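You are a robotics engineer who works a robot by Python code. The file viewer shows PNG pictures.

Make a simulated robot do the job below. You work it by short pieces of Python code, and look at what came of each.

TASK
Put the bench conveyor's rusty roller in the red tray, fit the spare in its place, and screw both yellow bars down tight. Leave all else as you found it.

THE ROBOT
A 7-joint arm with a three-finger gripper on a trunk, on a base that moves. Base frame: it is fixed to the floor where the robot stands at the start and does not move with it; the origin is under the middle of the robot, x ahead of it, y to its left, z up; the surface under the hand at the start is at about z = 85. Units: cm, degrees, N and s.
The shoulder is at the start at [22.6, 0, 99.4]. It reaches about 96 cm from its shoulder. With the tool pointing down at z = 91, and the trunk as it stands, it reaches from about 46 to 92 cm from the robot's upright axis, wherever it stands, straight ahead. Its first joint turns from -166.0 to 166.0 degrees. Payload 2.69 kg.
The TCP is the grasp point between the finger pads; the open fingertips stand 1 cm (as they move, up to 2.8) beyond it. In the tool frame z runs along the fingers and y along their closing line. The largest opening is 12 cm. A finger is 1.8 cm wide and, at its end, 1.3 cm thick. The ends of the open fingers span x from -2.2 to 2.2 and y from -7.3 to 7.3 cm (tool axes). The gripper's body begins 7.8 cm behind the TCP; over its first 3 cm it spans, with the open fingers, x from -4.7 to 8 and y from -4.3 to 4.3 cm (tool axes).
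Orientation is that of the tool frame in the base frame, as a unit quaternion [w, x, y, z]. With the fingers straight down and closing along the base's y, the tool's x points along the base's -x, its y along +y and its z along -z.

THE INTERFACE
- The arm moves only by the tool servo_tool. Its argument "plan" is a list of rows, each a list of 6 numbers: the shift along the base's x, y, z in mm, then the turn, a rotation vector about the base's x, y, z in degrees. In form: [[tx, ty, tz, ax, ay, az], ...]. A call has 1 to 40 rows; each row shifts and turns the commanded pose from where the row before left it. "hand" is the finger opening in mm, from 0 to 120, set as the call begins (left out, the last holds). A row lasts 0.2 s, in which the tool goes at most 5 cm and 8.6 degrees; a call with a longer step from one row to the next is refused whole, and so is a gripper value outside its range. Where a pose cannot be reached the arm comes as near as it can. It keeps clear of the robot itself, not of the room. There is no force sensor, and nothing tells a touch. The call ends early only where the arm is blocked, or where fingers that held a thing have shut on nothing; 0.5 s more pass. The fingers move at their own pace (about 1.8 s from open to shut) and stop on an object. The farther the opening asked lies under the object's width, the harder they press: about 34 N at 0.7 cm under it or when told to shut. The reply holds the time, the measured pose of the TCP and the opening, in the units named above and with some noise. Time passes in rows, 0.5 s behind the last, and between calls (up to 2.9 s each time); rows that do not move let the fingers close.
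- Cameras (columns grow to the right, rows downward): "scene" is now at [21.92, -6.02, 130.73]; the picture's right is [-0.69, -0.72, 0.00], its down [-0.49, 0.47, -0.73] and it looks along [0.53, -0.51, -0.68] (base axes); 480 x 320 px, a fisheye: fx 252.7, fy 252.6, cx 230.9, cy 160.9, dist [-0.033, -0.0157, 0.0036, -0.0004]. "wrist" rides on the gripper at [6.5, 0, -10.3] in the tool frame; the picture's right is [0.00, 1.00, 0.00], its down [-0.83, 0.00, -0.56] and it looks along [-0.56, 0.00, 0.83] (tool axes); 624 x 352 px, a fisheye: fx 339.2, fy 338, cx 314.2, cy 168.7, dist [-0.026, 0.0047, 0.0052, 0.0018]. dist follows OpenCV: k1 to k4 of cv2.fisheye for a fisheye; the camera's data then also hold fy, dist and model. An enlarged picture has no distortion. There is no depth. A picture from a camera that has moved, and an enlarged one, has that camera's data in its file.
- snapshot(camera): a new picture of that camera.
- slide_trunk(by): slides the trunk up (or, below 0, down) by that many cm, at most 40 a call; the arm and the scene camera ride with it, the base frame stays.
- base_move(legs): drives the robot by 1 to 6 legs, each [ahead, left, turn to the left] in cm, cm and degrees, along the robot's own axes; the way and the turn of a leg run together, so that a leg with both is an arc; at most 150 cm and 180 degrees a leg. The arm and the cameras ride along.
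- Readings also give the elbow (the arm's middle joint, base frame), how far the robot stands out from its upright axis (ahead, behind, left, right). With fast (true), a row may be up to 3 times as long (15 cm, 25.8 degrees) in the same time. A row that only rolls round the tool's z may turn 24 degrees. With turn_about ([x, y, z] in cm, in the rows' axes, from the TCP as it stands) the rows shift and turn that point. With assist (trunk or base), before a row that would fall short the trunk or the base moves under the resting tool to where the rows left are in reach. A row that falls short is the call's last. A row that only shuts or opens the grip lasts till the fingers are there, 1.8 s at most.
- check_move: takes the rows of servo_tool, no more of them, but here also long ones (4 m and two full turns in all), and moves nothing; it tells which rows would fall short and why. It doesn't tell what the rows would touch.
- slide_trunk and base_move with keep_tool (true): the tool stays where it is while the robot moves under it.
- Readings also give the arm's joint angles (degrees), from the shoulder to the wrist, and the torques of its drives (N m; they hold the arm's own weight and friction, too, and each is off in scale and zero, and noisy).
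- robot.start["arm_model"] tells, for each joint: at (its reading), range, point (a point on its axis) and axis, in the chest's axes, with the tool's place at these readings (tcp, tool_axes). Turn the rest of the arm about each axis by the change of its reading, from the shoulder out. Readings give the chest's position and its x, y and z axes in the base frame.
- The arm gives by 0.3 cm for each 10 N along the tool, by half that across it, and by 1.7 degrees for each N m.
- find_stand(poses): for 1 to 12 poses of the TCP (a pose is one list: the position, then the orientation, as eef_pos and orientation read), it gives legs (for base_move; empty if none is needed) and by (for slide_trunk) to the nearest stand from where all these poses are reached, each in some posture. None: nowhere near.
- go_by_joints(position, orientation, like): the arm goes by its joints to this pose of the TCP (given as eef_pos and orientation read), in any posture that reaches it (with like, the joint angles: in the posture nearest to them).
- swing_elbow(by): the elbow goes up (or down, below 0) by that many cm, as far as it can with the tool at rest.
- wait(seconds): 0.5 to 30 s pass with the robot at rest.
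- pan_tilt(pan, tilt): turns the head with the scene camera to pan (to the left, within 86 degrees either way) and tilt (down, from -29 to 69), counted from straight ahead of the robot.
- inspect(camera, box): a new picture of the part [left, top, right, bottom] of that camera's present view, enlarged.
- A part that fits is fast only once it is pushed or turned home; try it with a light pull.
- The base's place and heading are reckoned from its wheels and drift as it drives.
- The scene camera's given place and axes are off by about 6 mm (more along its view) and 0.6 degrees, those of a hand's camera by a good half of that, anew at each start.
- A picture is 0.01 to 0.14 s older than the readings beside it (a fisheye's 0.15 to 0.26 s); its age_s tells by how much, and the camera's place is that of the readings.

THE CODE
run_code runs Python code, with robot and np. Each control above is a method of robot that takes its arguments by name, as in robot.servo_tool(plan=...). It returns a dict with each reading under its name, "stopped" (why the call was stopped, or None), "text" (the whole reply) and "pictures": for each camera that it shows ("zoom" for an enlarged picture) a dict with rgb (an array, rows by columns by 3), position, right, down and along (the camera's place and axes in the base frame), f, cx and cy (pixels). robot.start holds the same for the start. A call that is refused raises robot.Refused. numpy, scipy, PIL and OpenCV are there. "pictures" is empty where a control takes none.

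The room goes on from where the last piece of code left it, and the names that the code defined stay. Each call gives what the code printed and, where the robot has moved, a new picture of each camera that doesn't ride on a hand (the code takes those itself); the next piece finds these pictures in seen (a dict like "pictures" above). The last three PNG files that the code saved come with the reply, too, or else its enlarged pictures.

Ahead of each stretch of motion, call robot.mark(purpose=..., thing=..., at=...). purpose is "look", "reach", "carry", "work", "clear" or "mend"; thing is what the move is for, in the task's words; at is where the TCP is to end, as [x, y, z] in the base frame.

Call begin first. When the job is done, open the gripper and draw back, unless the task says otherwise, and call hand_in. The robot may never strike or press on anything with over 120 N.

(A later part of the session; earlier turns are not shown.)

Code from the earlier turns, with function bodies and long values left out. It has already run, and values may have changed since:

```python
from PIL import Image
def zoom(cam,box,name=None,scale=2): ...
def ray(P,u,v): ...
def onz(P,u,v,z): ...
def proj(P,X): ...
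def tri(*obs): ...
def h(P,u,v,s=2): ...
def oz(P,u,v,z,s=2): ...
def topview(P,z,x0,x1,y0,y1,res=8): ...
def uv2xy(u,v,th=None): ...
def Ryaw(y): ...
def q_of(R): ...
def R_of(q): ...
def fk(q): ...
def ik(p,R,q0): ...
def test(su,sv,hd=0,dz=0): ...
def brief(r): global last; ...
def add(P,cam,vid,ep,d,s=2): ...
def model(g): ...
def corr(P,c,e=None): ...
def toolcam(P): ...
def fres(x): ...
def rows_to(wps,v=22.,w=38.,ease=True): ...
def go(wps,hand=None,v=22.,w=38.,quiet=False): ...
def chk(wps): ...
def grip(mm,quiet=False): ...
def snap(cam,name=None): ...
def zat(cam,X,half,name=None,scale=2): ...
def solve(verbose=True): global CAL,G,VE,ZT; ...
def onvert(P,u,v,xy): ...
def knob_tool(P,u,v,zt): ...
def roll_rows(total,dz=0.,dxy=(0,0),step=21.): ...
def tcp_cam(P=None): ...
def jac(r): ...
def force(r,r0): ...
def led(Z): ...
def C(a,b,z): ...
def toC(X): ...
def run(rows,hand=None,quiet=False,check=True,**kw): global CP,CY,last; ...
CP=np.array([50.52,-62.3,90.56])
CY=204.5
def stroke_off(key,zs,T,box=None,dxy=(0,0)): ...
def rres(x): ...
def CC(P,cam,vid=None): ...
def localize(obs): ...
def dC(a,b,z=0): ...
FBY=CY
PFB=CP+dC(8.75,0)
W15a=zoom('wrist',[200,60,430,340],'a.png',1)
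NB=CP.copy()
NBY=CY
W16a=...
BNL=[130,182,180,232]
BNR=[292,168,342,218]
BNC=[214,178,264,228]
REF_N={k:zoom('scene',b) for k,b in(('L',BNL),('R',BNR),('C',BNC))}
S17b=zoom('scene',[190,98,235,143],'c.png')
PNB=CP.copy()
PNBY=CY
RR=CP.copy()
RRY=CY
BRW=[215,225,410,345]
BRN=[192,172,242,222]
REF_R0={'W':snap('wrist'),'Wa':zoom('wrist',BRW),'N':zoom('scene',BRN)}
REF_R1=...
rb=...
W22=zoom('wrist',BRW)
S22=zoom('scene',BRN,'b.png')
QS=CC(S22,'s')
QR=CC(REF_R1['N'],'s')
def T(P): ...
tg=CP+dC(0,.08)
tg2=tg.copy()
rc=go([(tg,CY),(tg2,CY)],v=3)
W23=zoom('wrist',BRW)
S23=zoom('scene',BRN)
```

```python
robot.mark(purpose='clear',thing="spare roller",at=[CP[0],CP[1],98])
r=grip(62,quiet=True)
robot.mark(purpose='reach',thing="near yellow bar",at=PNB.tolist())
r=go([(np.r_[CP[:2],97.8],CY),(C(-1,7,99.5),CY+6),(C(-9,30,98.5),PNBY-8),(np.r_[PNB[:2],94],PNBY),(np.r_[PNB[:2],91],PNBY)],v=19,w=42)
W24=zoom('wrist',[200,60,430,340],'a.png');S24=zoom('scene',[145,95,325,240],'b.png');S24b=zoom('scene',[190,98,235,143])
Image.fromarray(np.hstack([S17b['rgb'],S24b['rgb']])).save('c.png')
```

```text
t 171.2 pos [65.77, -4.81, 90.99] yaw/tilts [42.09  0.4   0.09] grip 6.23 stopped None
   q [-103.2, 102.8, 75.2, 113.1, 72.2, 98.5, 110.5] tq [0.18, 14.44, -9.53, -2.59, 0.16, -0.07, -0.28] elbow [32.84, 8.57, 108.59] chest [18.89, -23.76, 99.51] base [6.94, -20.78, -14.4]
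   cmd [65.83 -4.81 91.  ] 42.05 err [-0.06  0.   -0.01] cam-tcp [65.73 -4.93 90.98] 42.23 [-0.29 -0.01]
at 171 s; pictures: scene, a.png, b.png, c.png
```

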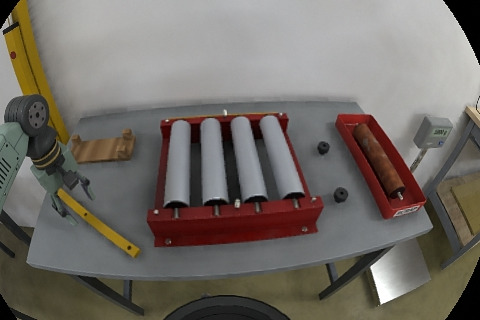

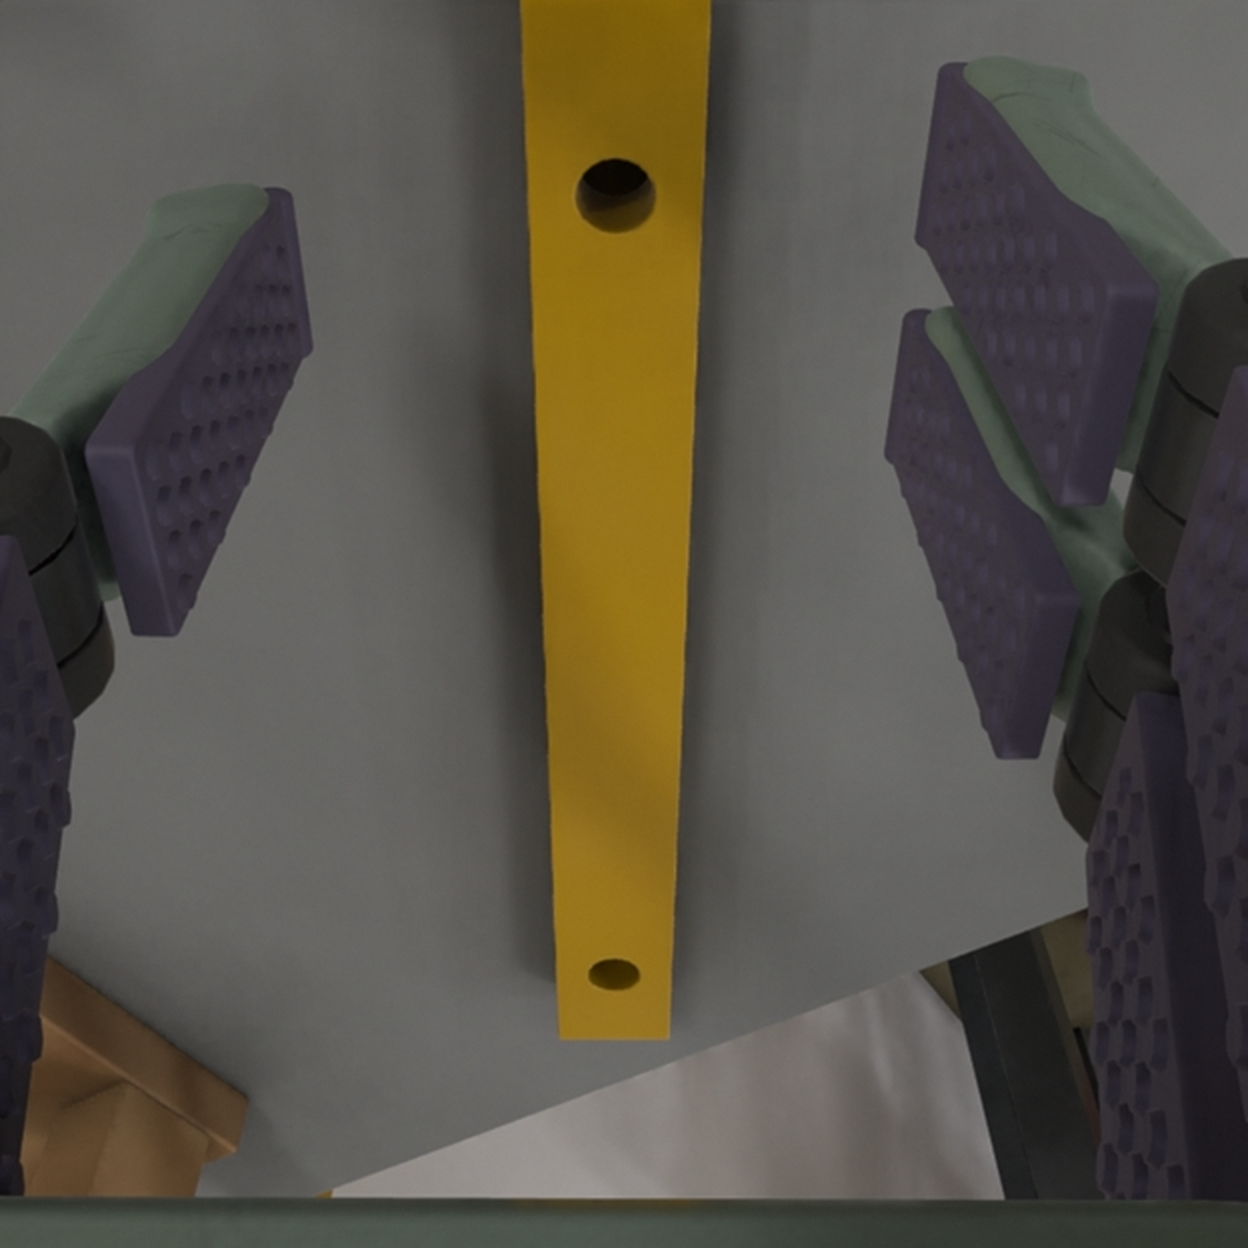

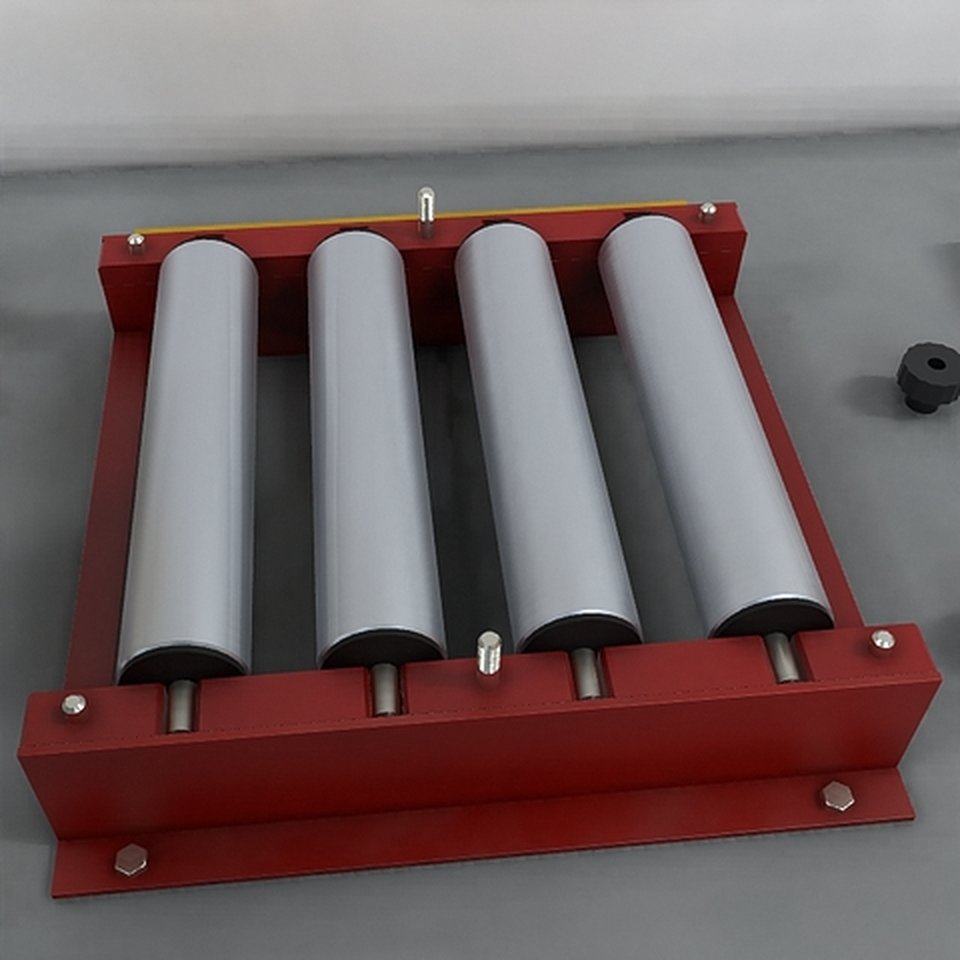

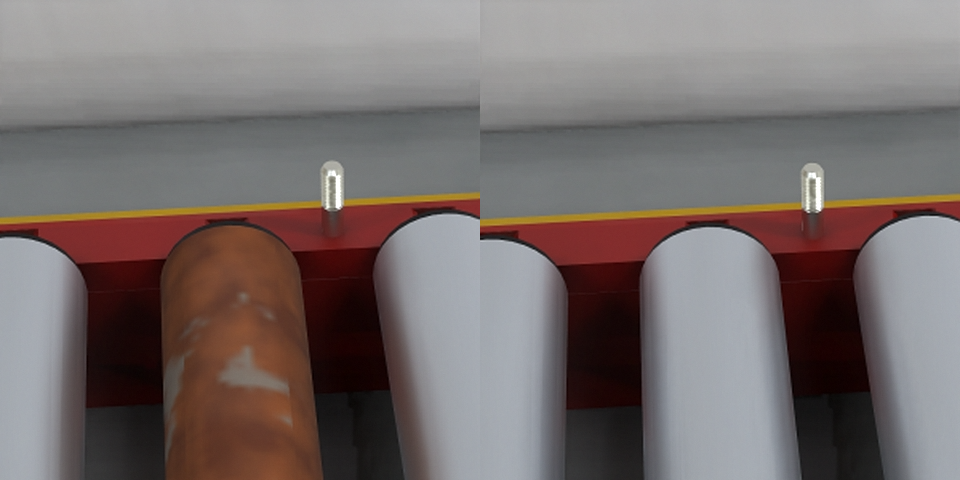

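```python
def bar_in_tool(P,c,e,s=1):
    Q=T(P);f=lambda z:np.linalg.norm(onz(*h(Q,*c,s),z)-onz(*h(Q,*e,s),z))-G['Hh']
    from scipy.optimize import brentq
    z=brentq(f,-2,10);return onz(*h(Q,*c,s),z).round(2),onz(*h(Q,*e,s),z).round(2)
print('now',bar_in_tool(W24,(615,196),(614,974),2),'ref',bar_in_tool(W16a,(303,154),(301.5,574)))
c,_=bar_in_tool(W24,(615,196),(614,974),2);c0,_=bar_in_tool(W16a,(303,154),(301.5,574))
d=Ryaw(CY).apply(c-c0);print(d)
tg=CP+np.clip(d,-.15,.15);tg[2]=87.72
ra=go([(tg,CY)],v=8,hand=40)
r=grip(10);print(force(r,ra))
W25=zoom('wrist',[200,60,430,340]);Image.fromarray(np.hstack([W16a['rgb'],W25['rgb']])).save('a.png')
```

```text
now (array([-0.11,  0.04,  4.96]), array([-15.04,   0.01,   4.96])) ref (array([ 0.12, -0.03,  1.62]), array([-14.82,  -0.15,   1.62]))
[ 0.12389867  0.20603184 -3.34      ]
t 172.5 pos [65.86, -4.65, 87.82] yaw/tilts [42.09  0.4   0.09] grip 4.02 stopped None
   q [-103.4, 100.5, 78.4, 114.6, 75.4, 96.3, 110.3] tq [-0.14, 14.31, -9.5, -2.0, 0.13, -0.08, -0.28] elbow [32.84, 9.05, 106.77] chest [18.89, -23.76, 99.51] base [6.94, -20.78, -14.4]
   cmd [65.95 -4.66 87.72] 42.05 err [-0.09  0.01  0.1 ] cam-tcp [65.84 -4.7  87.79] 42.27 [-0.39 -0.02]
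t 173.4 pos [65.85, -4.66, 87.82] yaw/tilts [42.09  0.36 -0.02] grip 2.12 stopped None
   q [-103.5, 100.5, 78.4, 114.6, 75.4, 96.3, 110.3] tq [0.16, 14.74, -9.64, -2.4, 0.13, 0.01, -0.22] elbow [32.84, 9.05, 106.77] chest [18.89, -23.76, 99.51] base [6.94, -20.78, -14.4]
   cmd [65.95 -4.66 87.72] 42.05 err [-0.1  0.   0.1] cam-tcp [65.83 -4.71 87.78] 42.31 [-0.38 -0.03]
(array([0.6, 0.2, 0.7]), array([ 0.24,  0.25,  0.2 , -0.18, -0.11,  0.2 ,  0.06]))
at 173 s; pictures: scene, a.png
```

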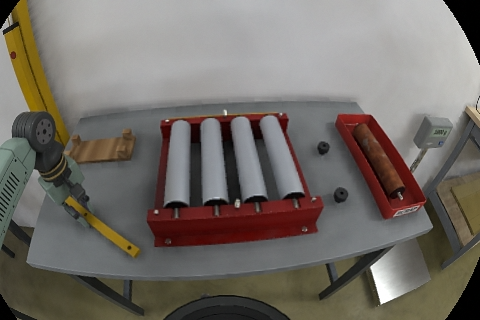

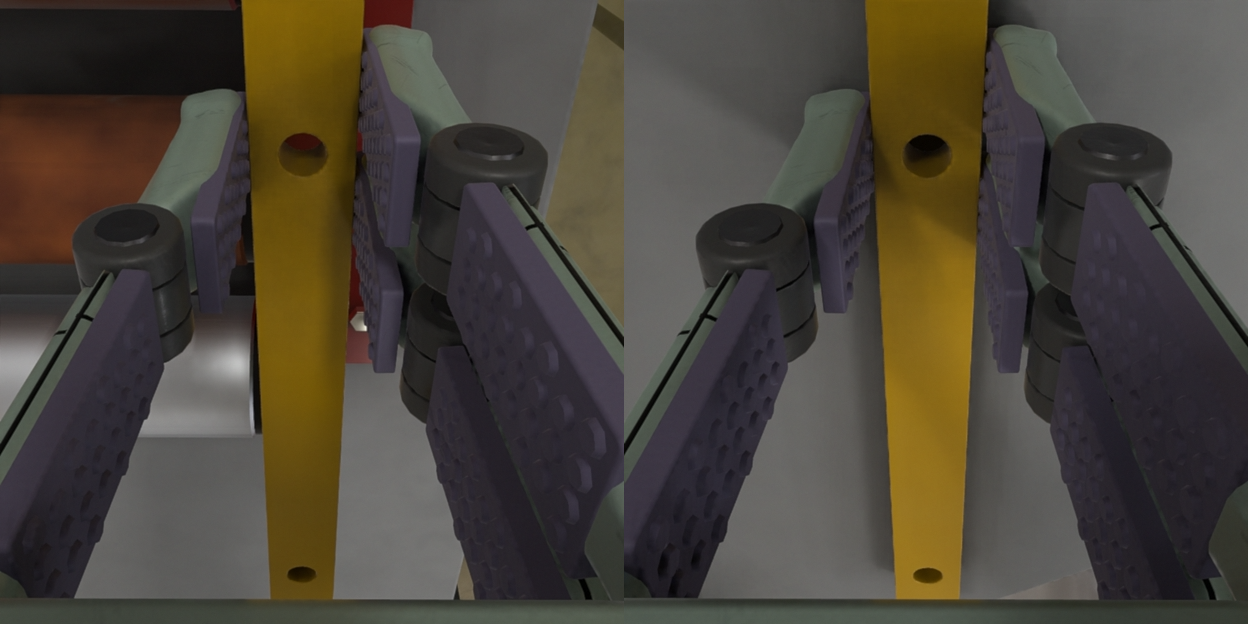

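```python
robot.mark(purpose='carry',thing="near yellow bar",at=NB.tolist())
H=REF_N['cmd']
rb=go([(np.r_[CP[:2],96.5],CY),(C(-10.4,31,99.6),PNBY+3),(H+dC(.2,2,1.2),NBY-1),(H,NBY)],v=17)
def cmp(REF,boxes):
    cur={k:zoom('scene',b) for k,b in boxes};cur['Wa']=zoom('wrist',[200,60,430,340]);cur['W']=snap('wrist')
    Image.fromarray(np.vstack([np.hstack([X[k]['rgb'] for k in 'LCR']) for X in(REF,cur)])).save('a.png')
    Image.fromarray(np.hstack([REF['Wa']['rgb'],cur['Wa']['rgb']])).save('b.png');return cur
NBX=(('L',BNL),('R',BNR),('C',BNC));cur=cmp(REF_N,NBX)
```

```text
t 177.0 pos [53.34, -37.3, 98.5] yaw/tilts [75.05  0.25 -0.05] grip 2.12 stopped None
   q [-68.7, 113.1, 54.8, 132.7, 49.1, 97.0, 16.3] tq [-0.23, 9.45, -7.47, -6.68, -0.03, 0.04, -0.19] elbow [49.99, -1.84, 115.42] chest [18.99, -23.75, 99.39] base [6.94, -20.78, -14.4]
   cmd [ 53.36 -37.29  98.42] 75.05 err [-0.02 -0.01  0.08] cam-tcp [ 53.28 -37.29  98.5 ] 75.3 [-0.16 -0.09]
at 177 s; pictures: scene, a.png, b.png
```

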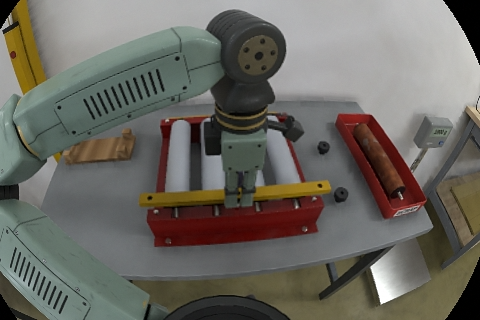

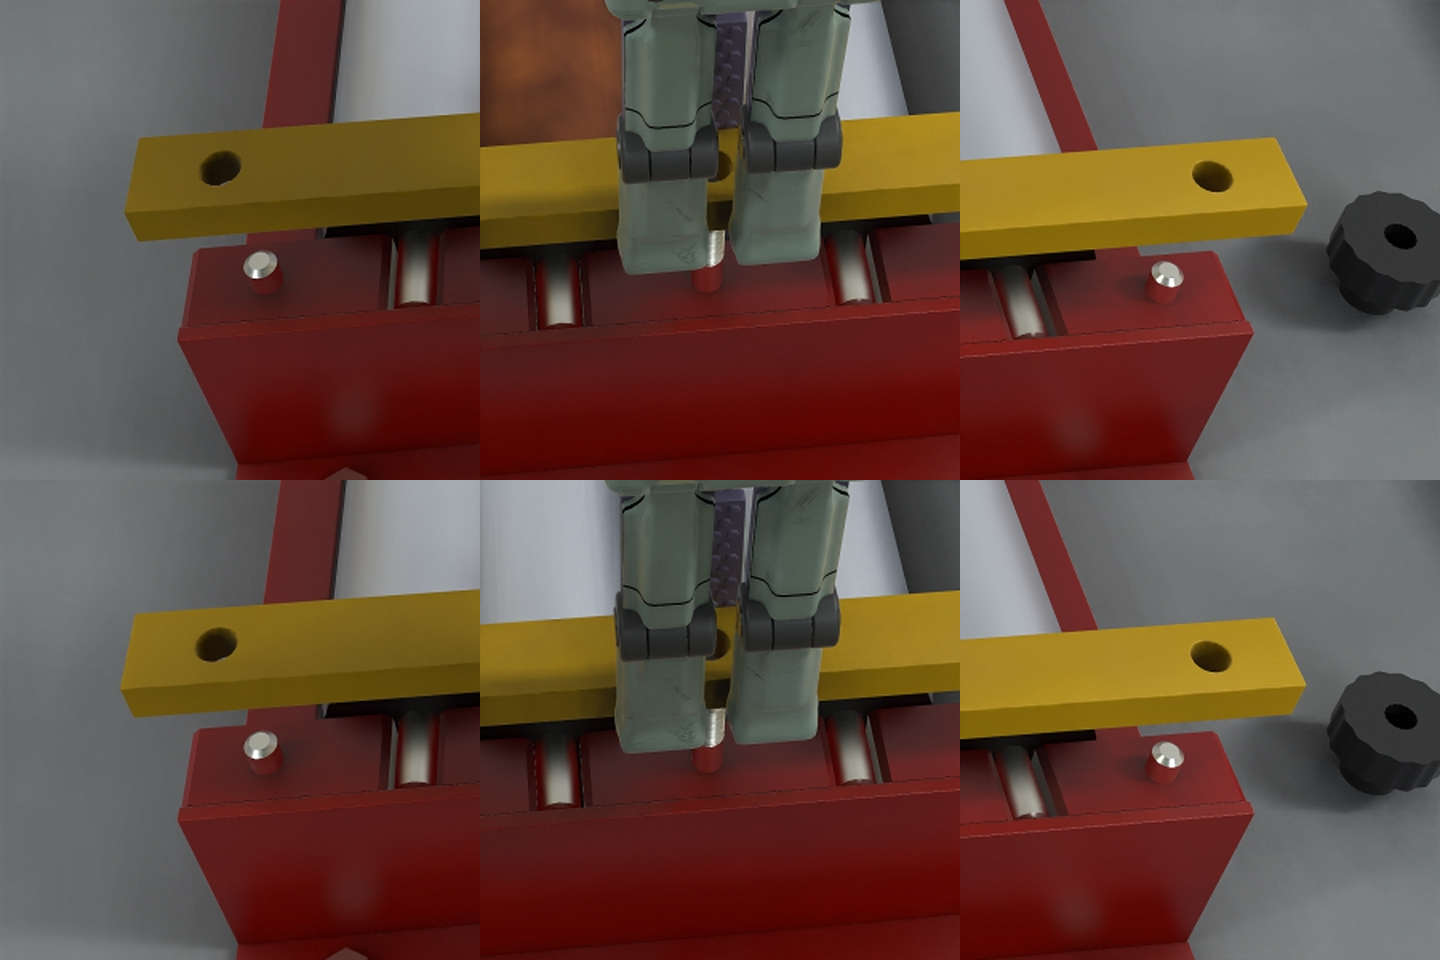

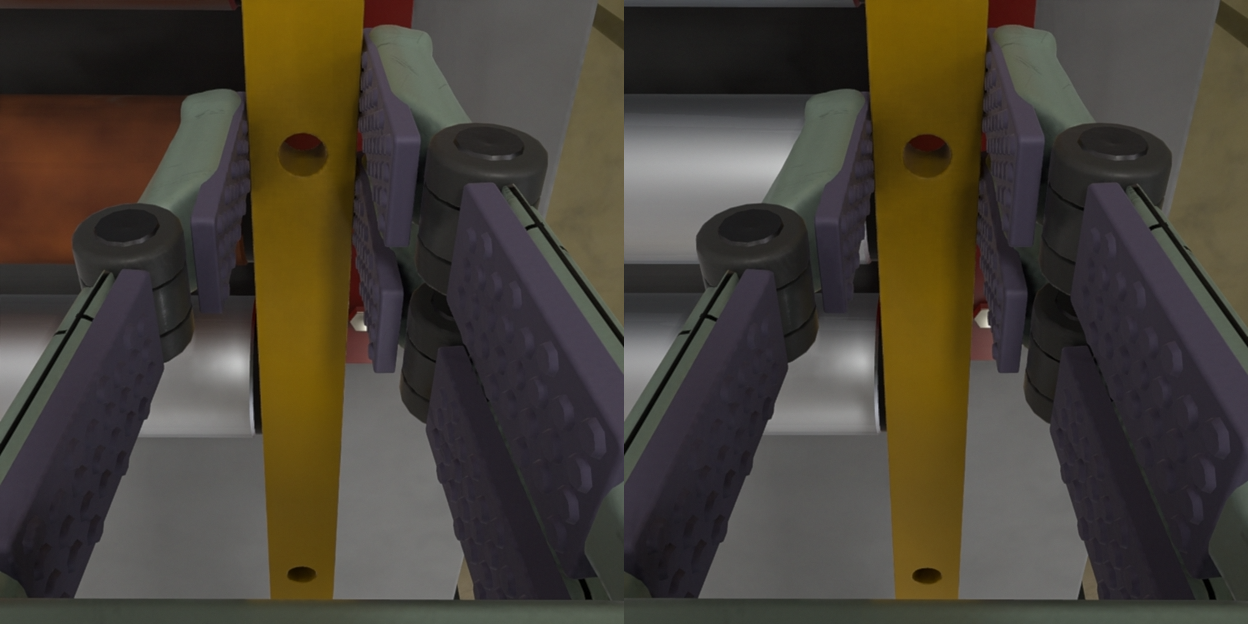

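```python
for X,off,hl,hr,pl,pr in((REF_N,0,(221,168),(252,176),(260,261),(206,271)),(cur,0,(216,165),(251,177),(260,261.5),(207,272))):
    L,R_=CC(X['L'],'s'),CC(X['R'],'s')
    for z in(96.8,96.9):
        print(z,'holes',toC(onz(L,*hl,z)),toC(onz(R_,*hr,z)),'pins',toC(onz(L,*pl,92.95)),toC(onz(R_,*pr,92.95)))
```

```text
96.8 holes [-13.69  14.93  96.8 ] [-13.72 -15.03  96.8 ] pins [-13.76  14.87  92.95] [-13.79 -14.88  92.95]
96.9 holes [-13.76  14.9   96.9 ] [-13.79 -14.98  96.9 ] pins [-13.76  14.87  92.95] [-13.79 -14.88  92.95]
96.8 holes [-13.61  15.06  96.8 ] [-13.76 -14.99  96.8 ] pins [-13.79  14.87  92.95] [-13.83 -14.89  92.95]
96.9 holes [-13.68  15.02  96.9 ] [-13.83 -14.93  96.9 ] pins [-13.79  14.87  92.95] [-13.83 -14.89  92.95]
at 177 s; pictures: none, as the robot has not moved
```

```python
tg=CP+dC(-.04,-.05,-1.6)
r1=go([(tg,CY+.15)],v=3);F=force(r1,rb)[0];print(F)
if r1['eef_pos'][2]-CP[2]<.4 and F[2]>-8:
    r2=go([(np.r_[CP[:2],94.62],CY)],v=3);print(force(r2,rb))
cur=cmp(REF_N,NBX)
Image.fromarray(np.hstack([W15a['rgb'],cur['Wa']['rgb']])).save('b.png')
```

```text
t 178.1 pos [53.13, -37.12, 97.58] yaw/tilts [75.62  0.02 -0.16] grip 2.12 stopped None
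   q [-69.0, 112.5, 55.9, 134.2, 50.3, 95.9, 15.5] tq [1.37, 9.03, -3.68, -2.08, -0.24, -0.84, -0.29] elbow [49.88, -1.61, 115.11] chest [18.86, -23.81, 99.44] base [6.94, -20.78, -14.4]
   cmd [ 53.3  -37.32  96.82] 75.2 err [-0.17  0.2   0.76] cam-tcp [ 53.21 -37.13  97.58] 75.76 [ 0.04 -0.22]
[ -2.4  -4.4 -18.1]
at 178 s; pictures: scene, a.png, b.png
```

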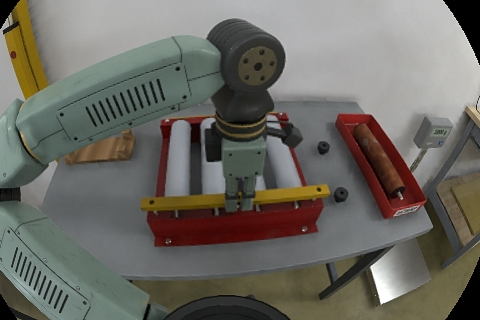

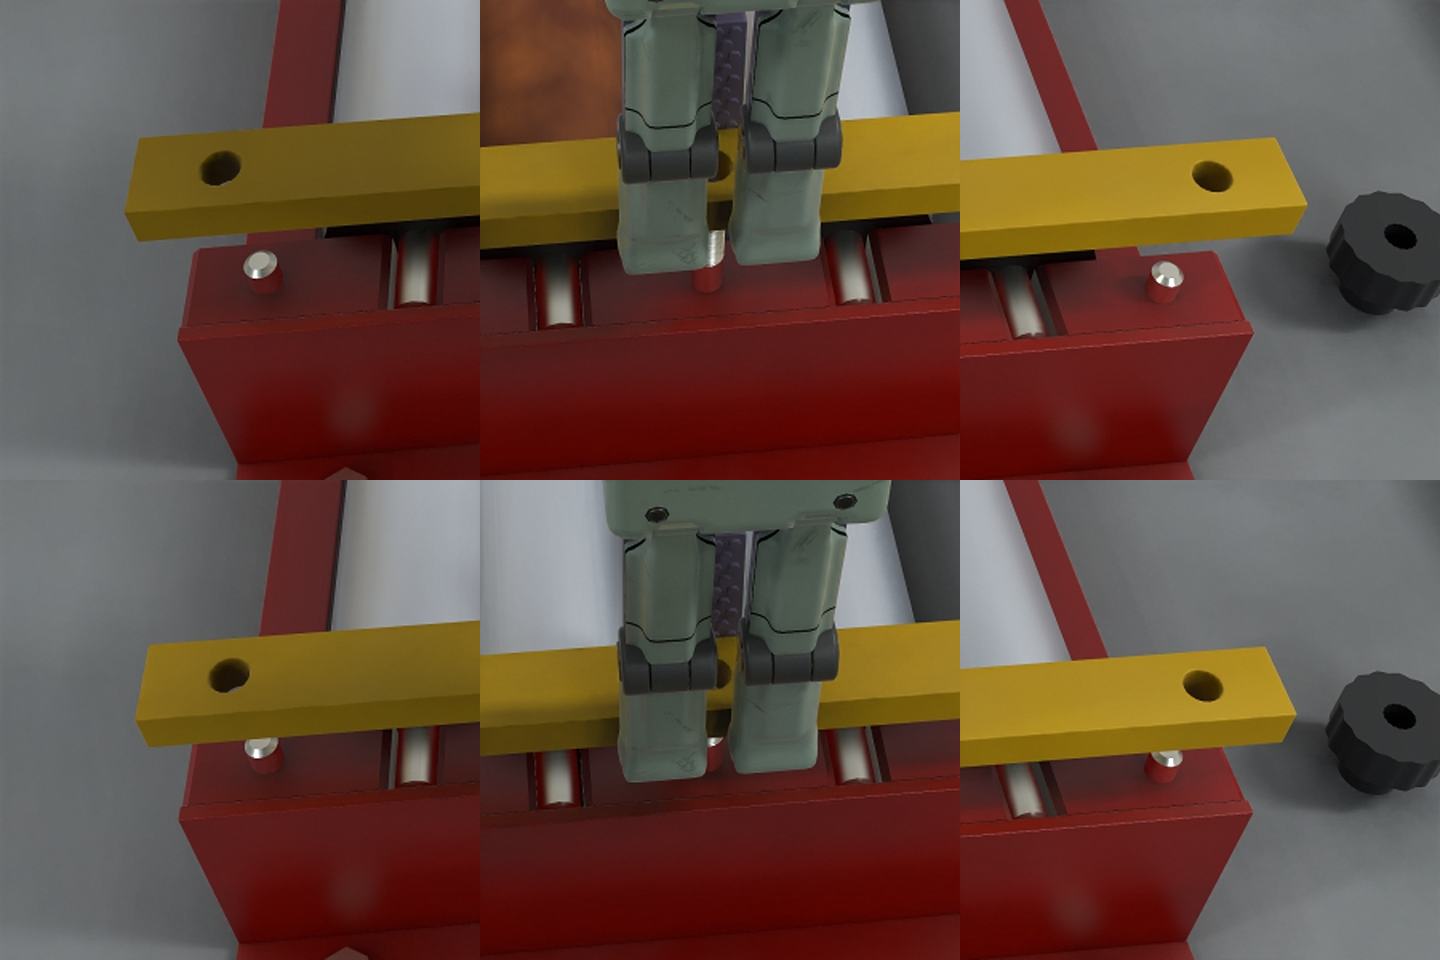

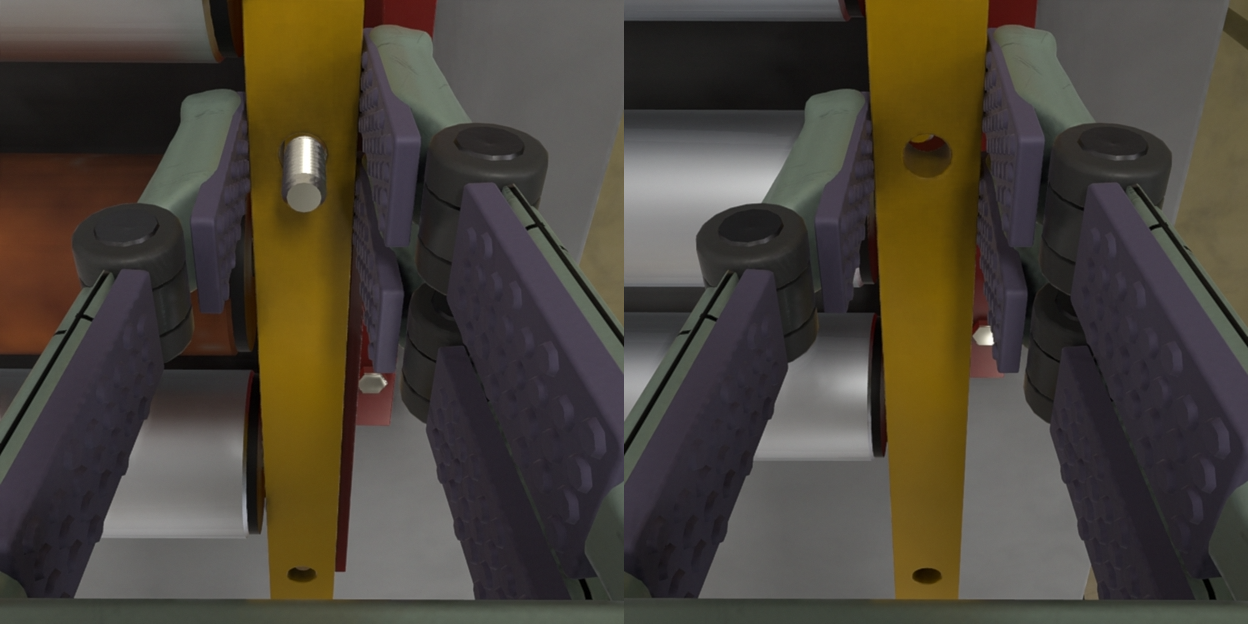

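```python
Wh=zoom('wrist',[270,90,350,170],'a.png')
L,R_=CC(cur['L'],'s'),CC(cur['R'],'s')
for z in(95.95,96.02):
    print(z,'holes',toC(onz(L,229,196,z)),toC(onz(R_,243,206.5,z)),'pins',toC(onz(L,261,262,92.95)),toC(onz(R_,206,272,92.95)))
```

```text
95.95 holes [-13.9   14.97  95.95] [-14.   -14.96  95.95] pins [-13.81  14.89  92.95] [-13.83 -14.88  92.95]
96.02 holes [-13.95  14.95  96.02] [-14.05 -14.92  96.02] pins [-13.81  14.89  92.95] [-13.83 -14.88  92.95]
at 178 s; pictures: a.png
```

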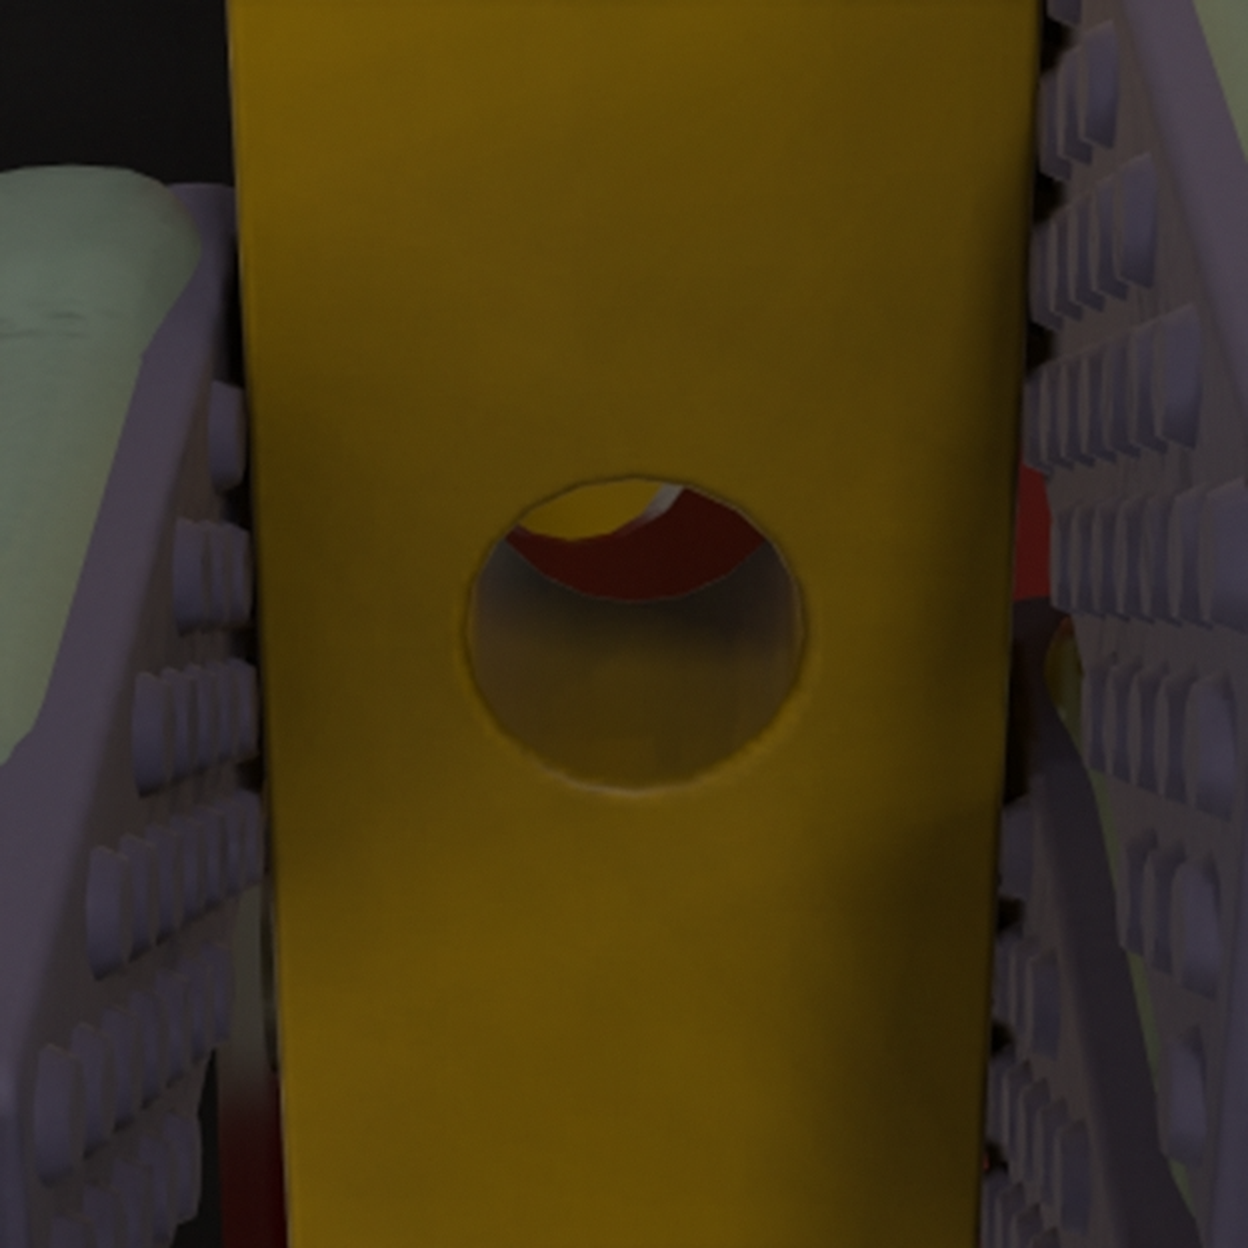

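```python
robot.mark(purpose='mend',thing="near yellow bar",at=NB.tolist())
p1=CP+dC(.05,0,.75);p2=CP+dC(.18,0,.75);p3=CP+dC(.18,0,-.05)
r1=go([(p1,CY),(p2,CY),(p3,CY)],v=2);F=force(r1,rb)[0];print(F)
Wh=zoom('wrist',[270,90,350,170],'c.png',1)
cur=cmp(REF_N,NBX)
```

```text
t 179.7 pos [53.41, -37.4, 96.91] yaw/tilts [75.46  0.18 -0.14] grip 2.12 stopped None
   q [-68.6, 112.3, 57.0, 134.3, 51.0, 95.4, 15.5] tq [0.14, 9.41, -7.07, -6.18, 0.09, -0.18, -0.27] elbow [50.1, -1.77, 114.87] chest [18.9, -23.79, 99.34] base [6.94, -20.78, -14.4]
   cmd [ 53.48 -37.37  96.77] 75.2 err [-0.07 -0.03  0.14] cam-tcp [ 53.31 -37.34  96.92] 75.7 [-0.18 -0.07]
[-0.  -1.2 -2.3]
at 180 s; pictures: scene, c.png, a.png, b.png
```

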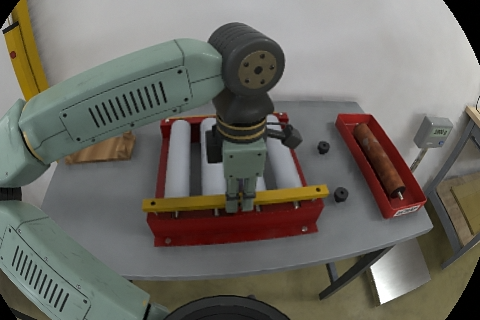

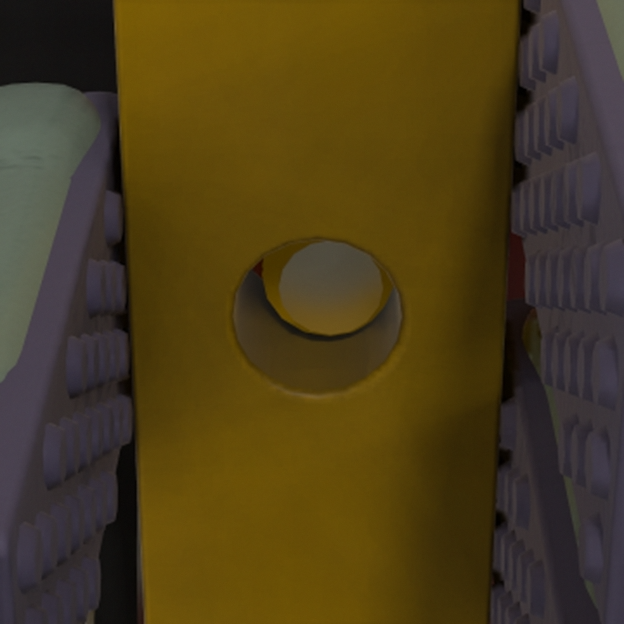

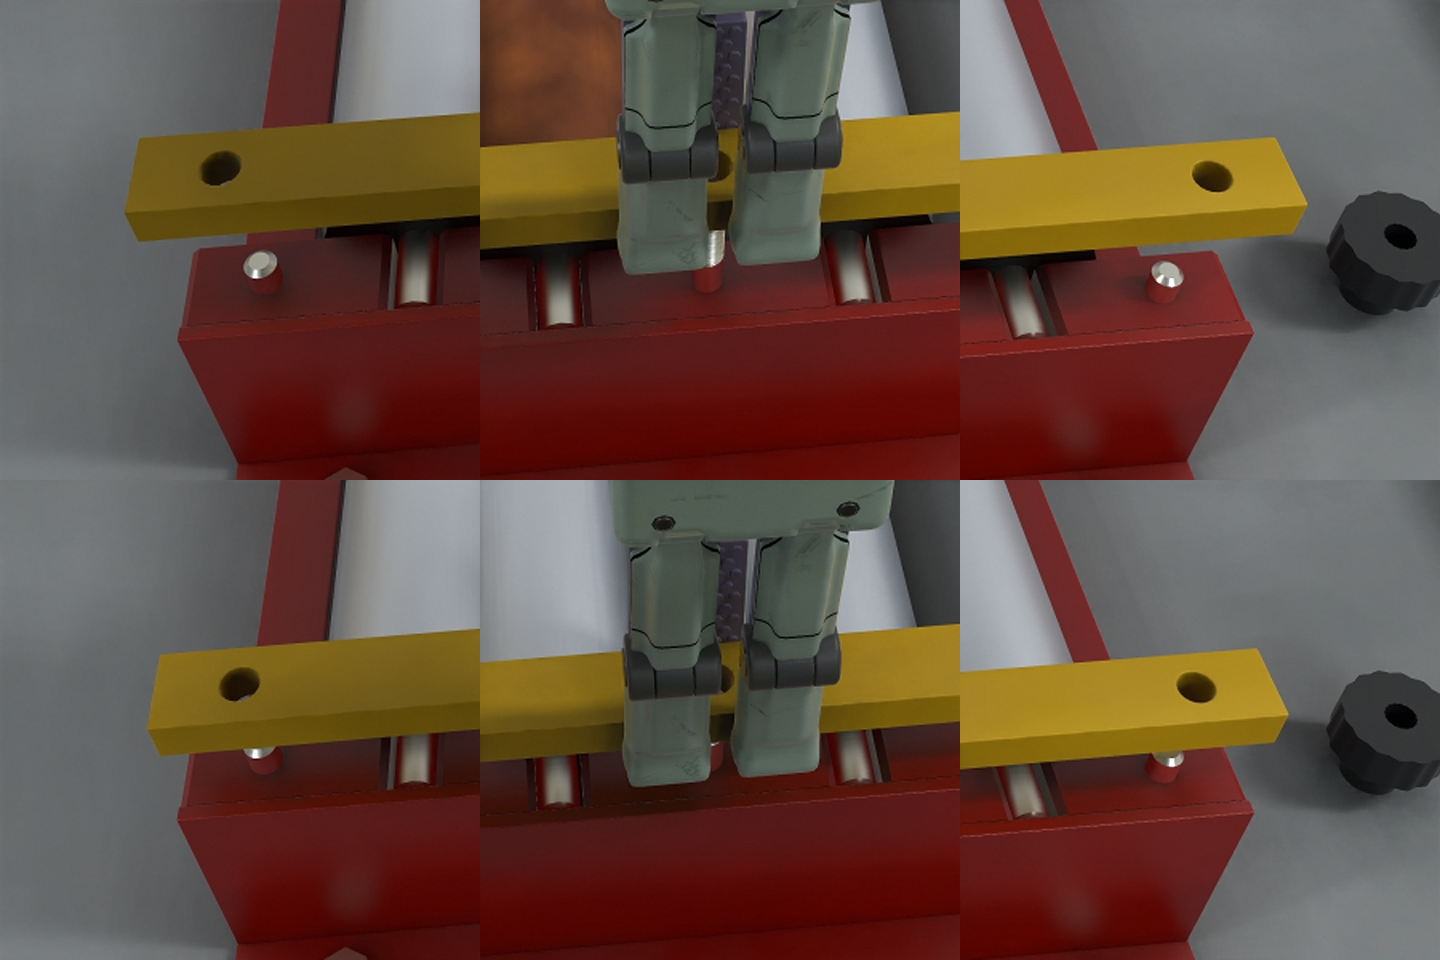

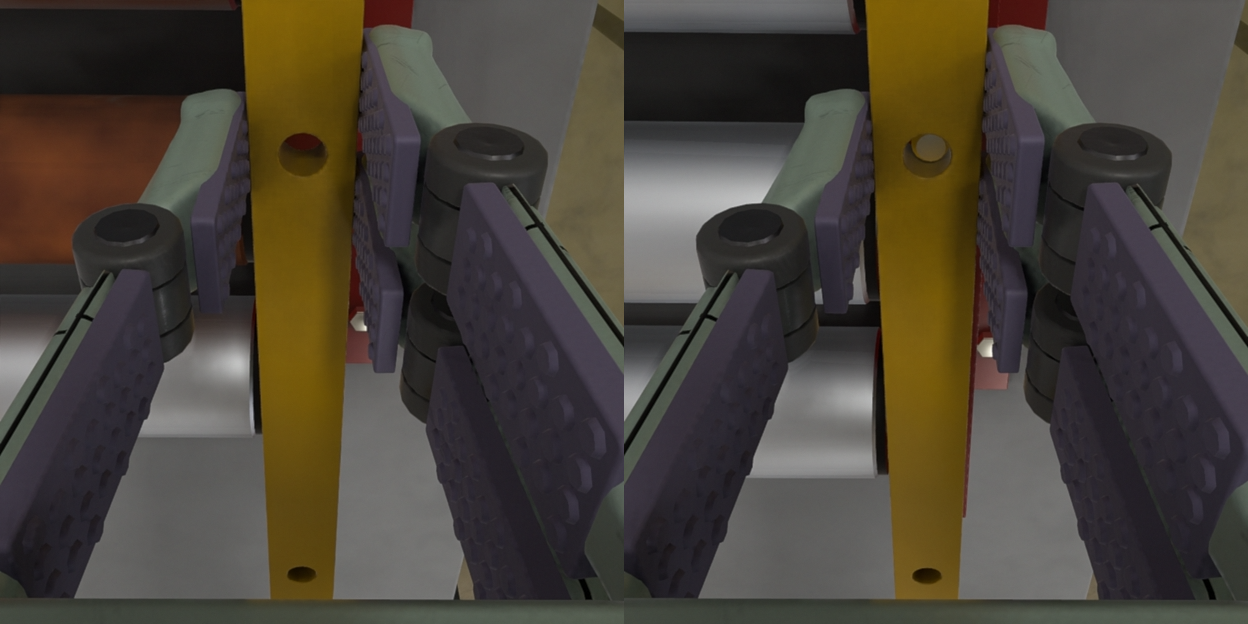

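```python
L,R_=CC(cur['L'],'s'),CC(cur['R'],'s');z=95.32
hl,hr,pl,pr=toC(onz(L,239,204,z)),toC(onz(R_,236.5,207.5,z)),toC(onz(L,260,262,92.95)),toC(onz(R_,207,272,92.95))
dy=np.degrees(((hr[0]-pr[0])-(hl[0]-pl[0]))/29.9);print(hl,hr,pl,pr,'yaw err',dy)
robot.mark(purpose='carry',thing="near yellow bar",at=NB.tolist())
y2=CY-np.clip(dy,0,.25)
p1=CP+dC(-.05,0,-.8)
r2=go([(p1,y2),(np.r_[p1[:2],94.62],y2)],v=2.5);print(force(r2,rb))
cur=cmp(REF_N,NBX)
Image.fromarray(np.hstack([W15a['rgb'],cur['Wa']['rgb']])).save('b.png')
```

```text
[-13.7   14.86  95.32] [-13.58 -15.1   95.32] [-13.8   14.87  92.95] [-13.84 -14.88  92.95] yaw err 0.3065994890332133
t 181.3 pos [53.18, -37.19, 94.83] yaw/tilts [75.05  0.25 -0.05] grip 2.12 stopped None
   q [-68.6, 111.0, 59.6, 136.8, 53.5, 93.5, 15.2] tq [0.17, 9.42, -7.03, -5.65, 0.11, -0.17, -0.16] elbow [50.44, -1.57, 114.12] chest [18.89, -23.79, 99.35] base [6.94, -20.78, -14.4]
   cmd [ 53.43 -37.36  94.62] 74.95 err [-0.25  0.17  0.21] cam-tcp [ 53.37 -37.31  94.78] 75.31 [-0.28 -0.08]
(array([-0.8, -1. , -3. ]), array([ 0.07,  0.2 , -0.18,  0.27,  0.33,  0.02,  0.03]))
at 181 s; pictures: scene, a.png, b.png
```

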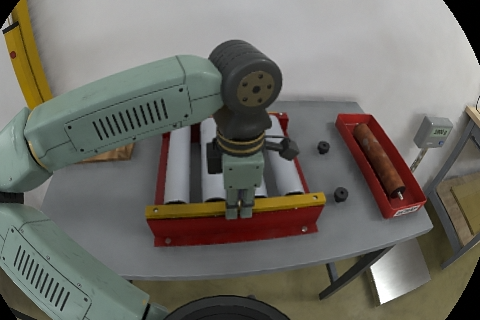

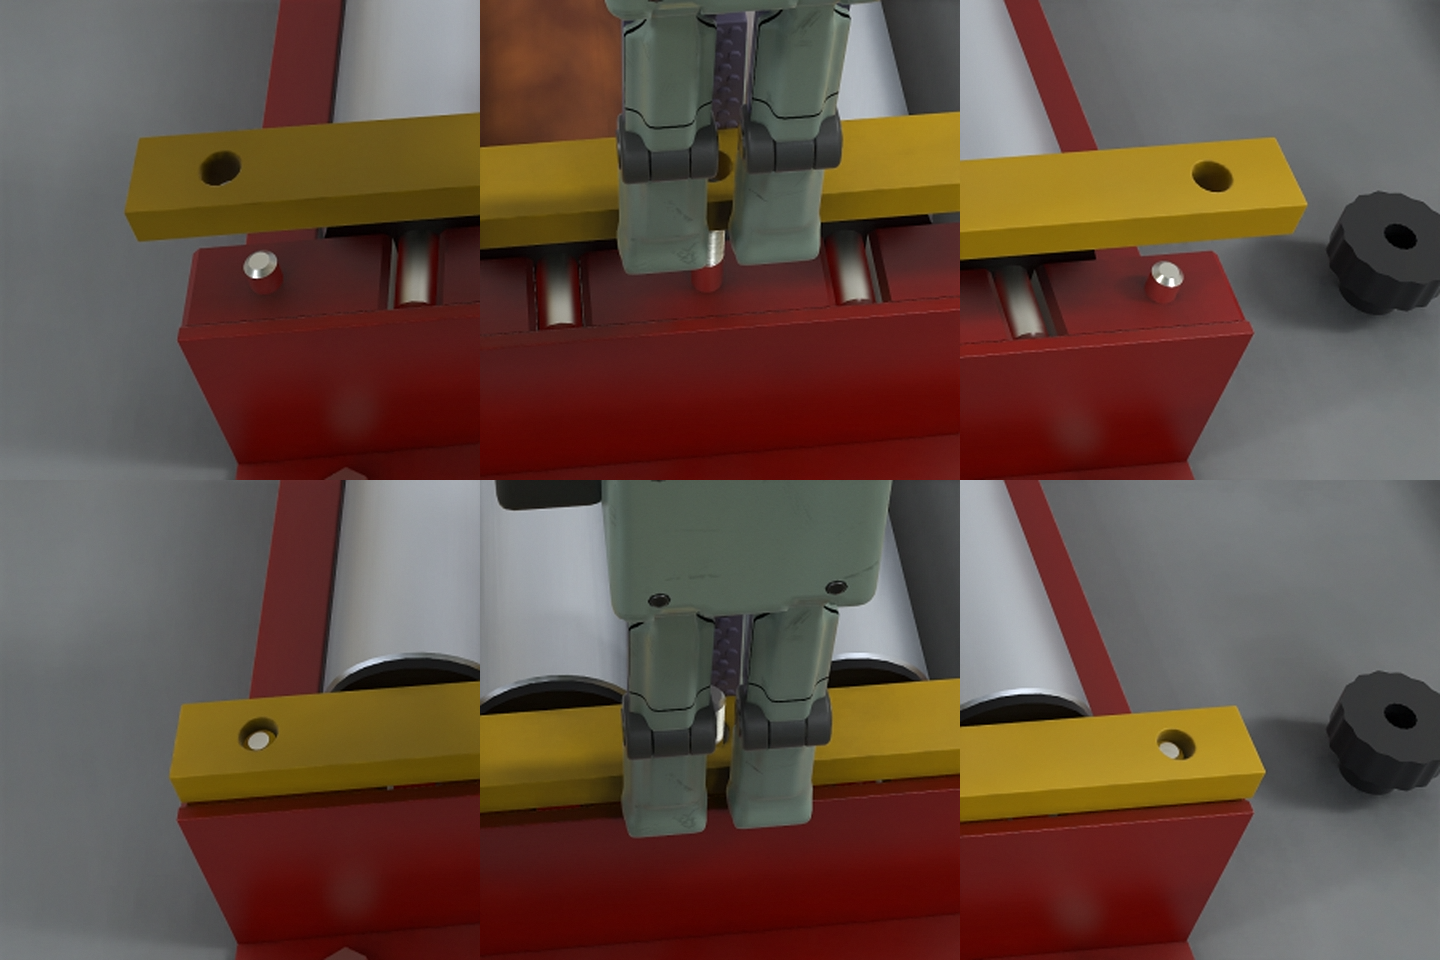

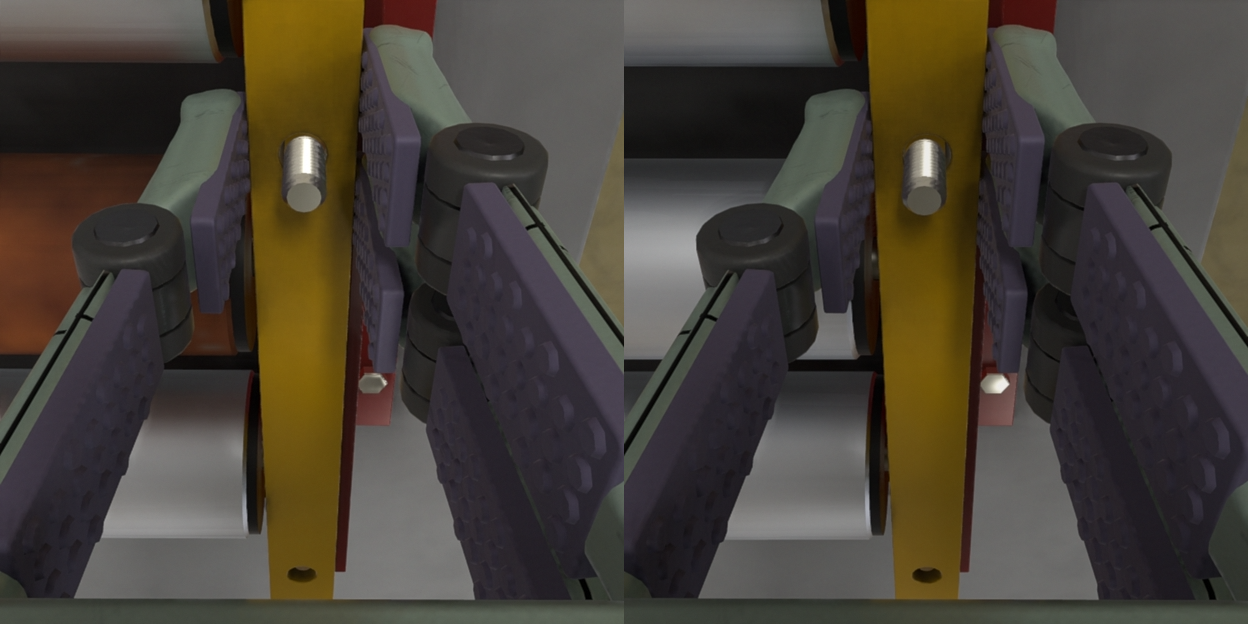

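```python
robot.mark(purpose='clear',thing="near yellow bar",at=[CP[0],CP[1],99])
r=grip(38,quiet=True)
robot.mark(purpose='reach',thing="far yellow bar",at=PFB.tolist())
r=go([(np.r_[CP[:2],98.6],CY),(C(-11,0,100.5),CY+14),(C(19,0,100.5),FBY-8),(np.r_[PFB[:2],97.5],FBY),(np.r_[PFB[:2],91],FBY)],v=18,w=42)
W26=zoom('wrist',[200,60,430,340],'a.png');S26=zoom('scene',[135,165,335,250],'b.png')
```

```text
t 188.0 pos [88.46, -46.36, 91.03] yaw/tilts [-104.79   -0.16   -0.02] grip 3.79 stopped None
   q [-28.7, 110.0, 96.7, 63.7, 69.4, 93.0, -124.2] tq [-0.33, 21.85, -8.74, -3.1, 0.07, -0.12, -0.22] elbow [62.2, -21.71, 111.43] chest [18.93, -23.8, 99.43] base [6.94, -20.78, -14.4]
   cmd [ 88.54 -46.47  91.  ] 255.05 err [-0.08  0.11  0.03] cam-tcp [ 88.46 -46.33  90.98] -104.44 [0.23 0.02]
at 188 s; pictures: scene, a.png, b.png
```

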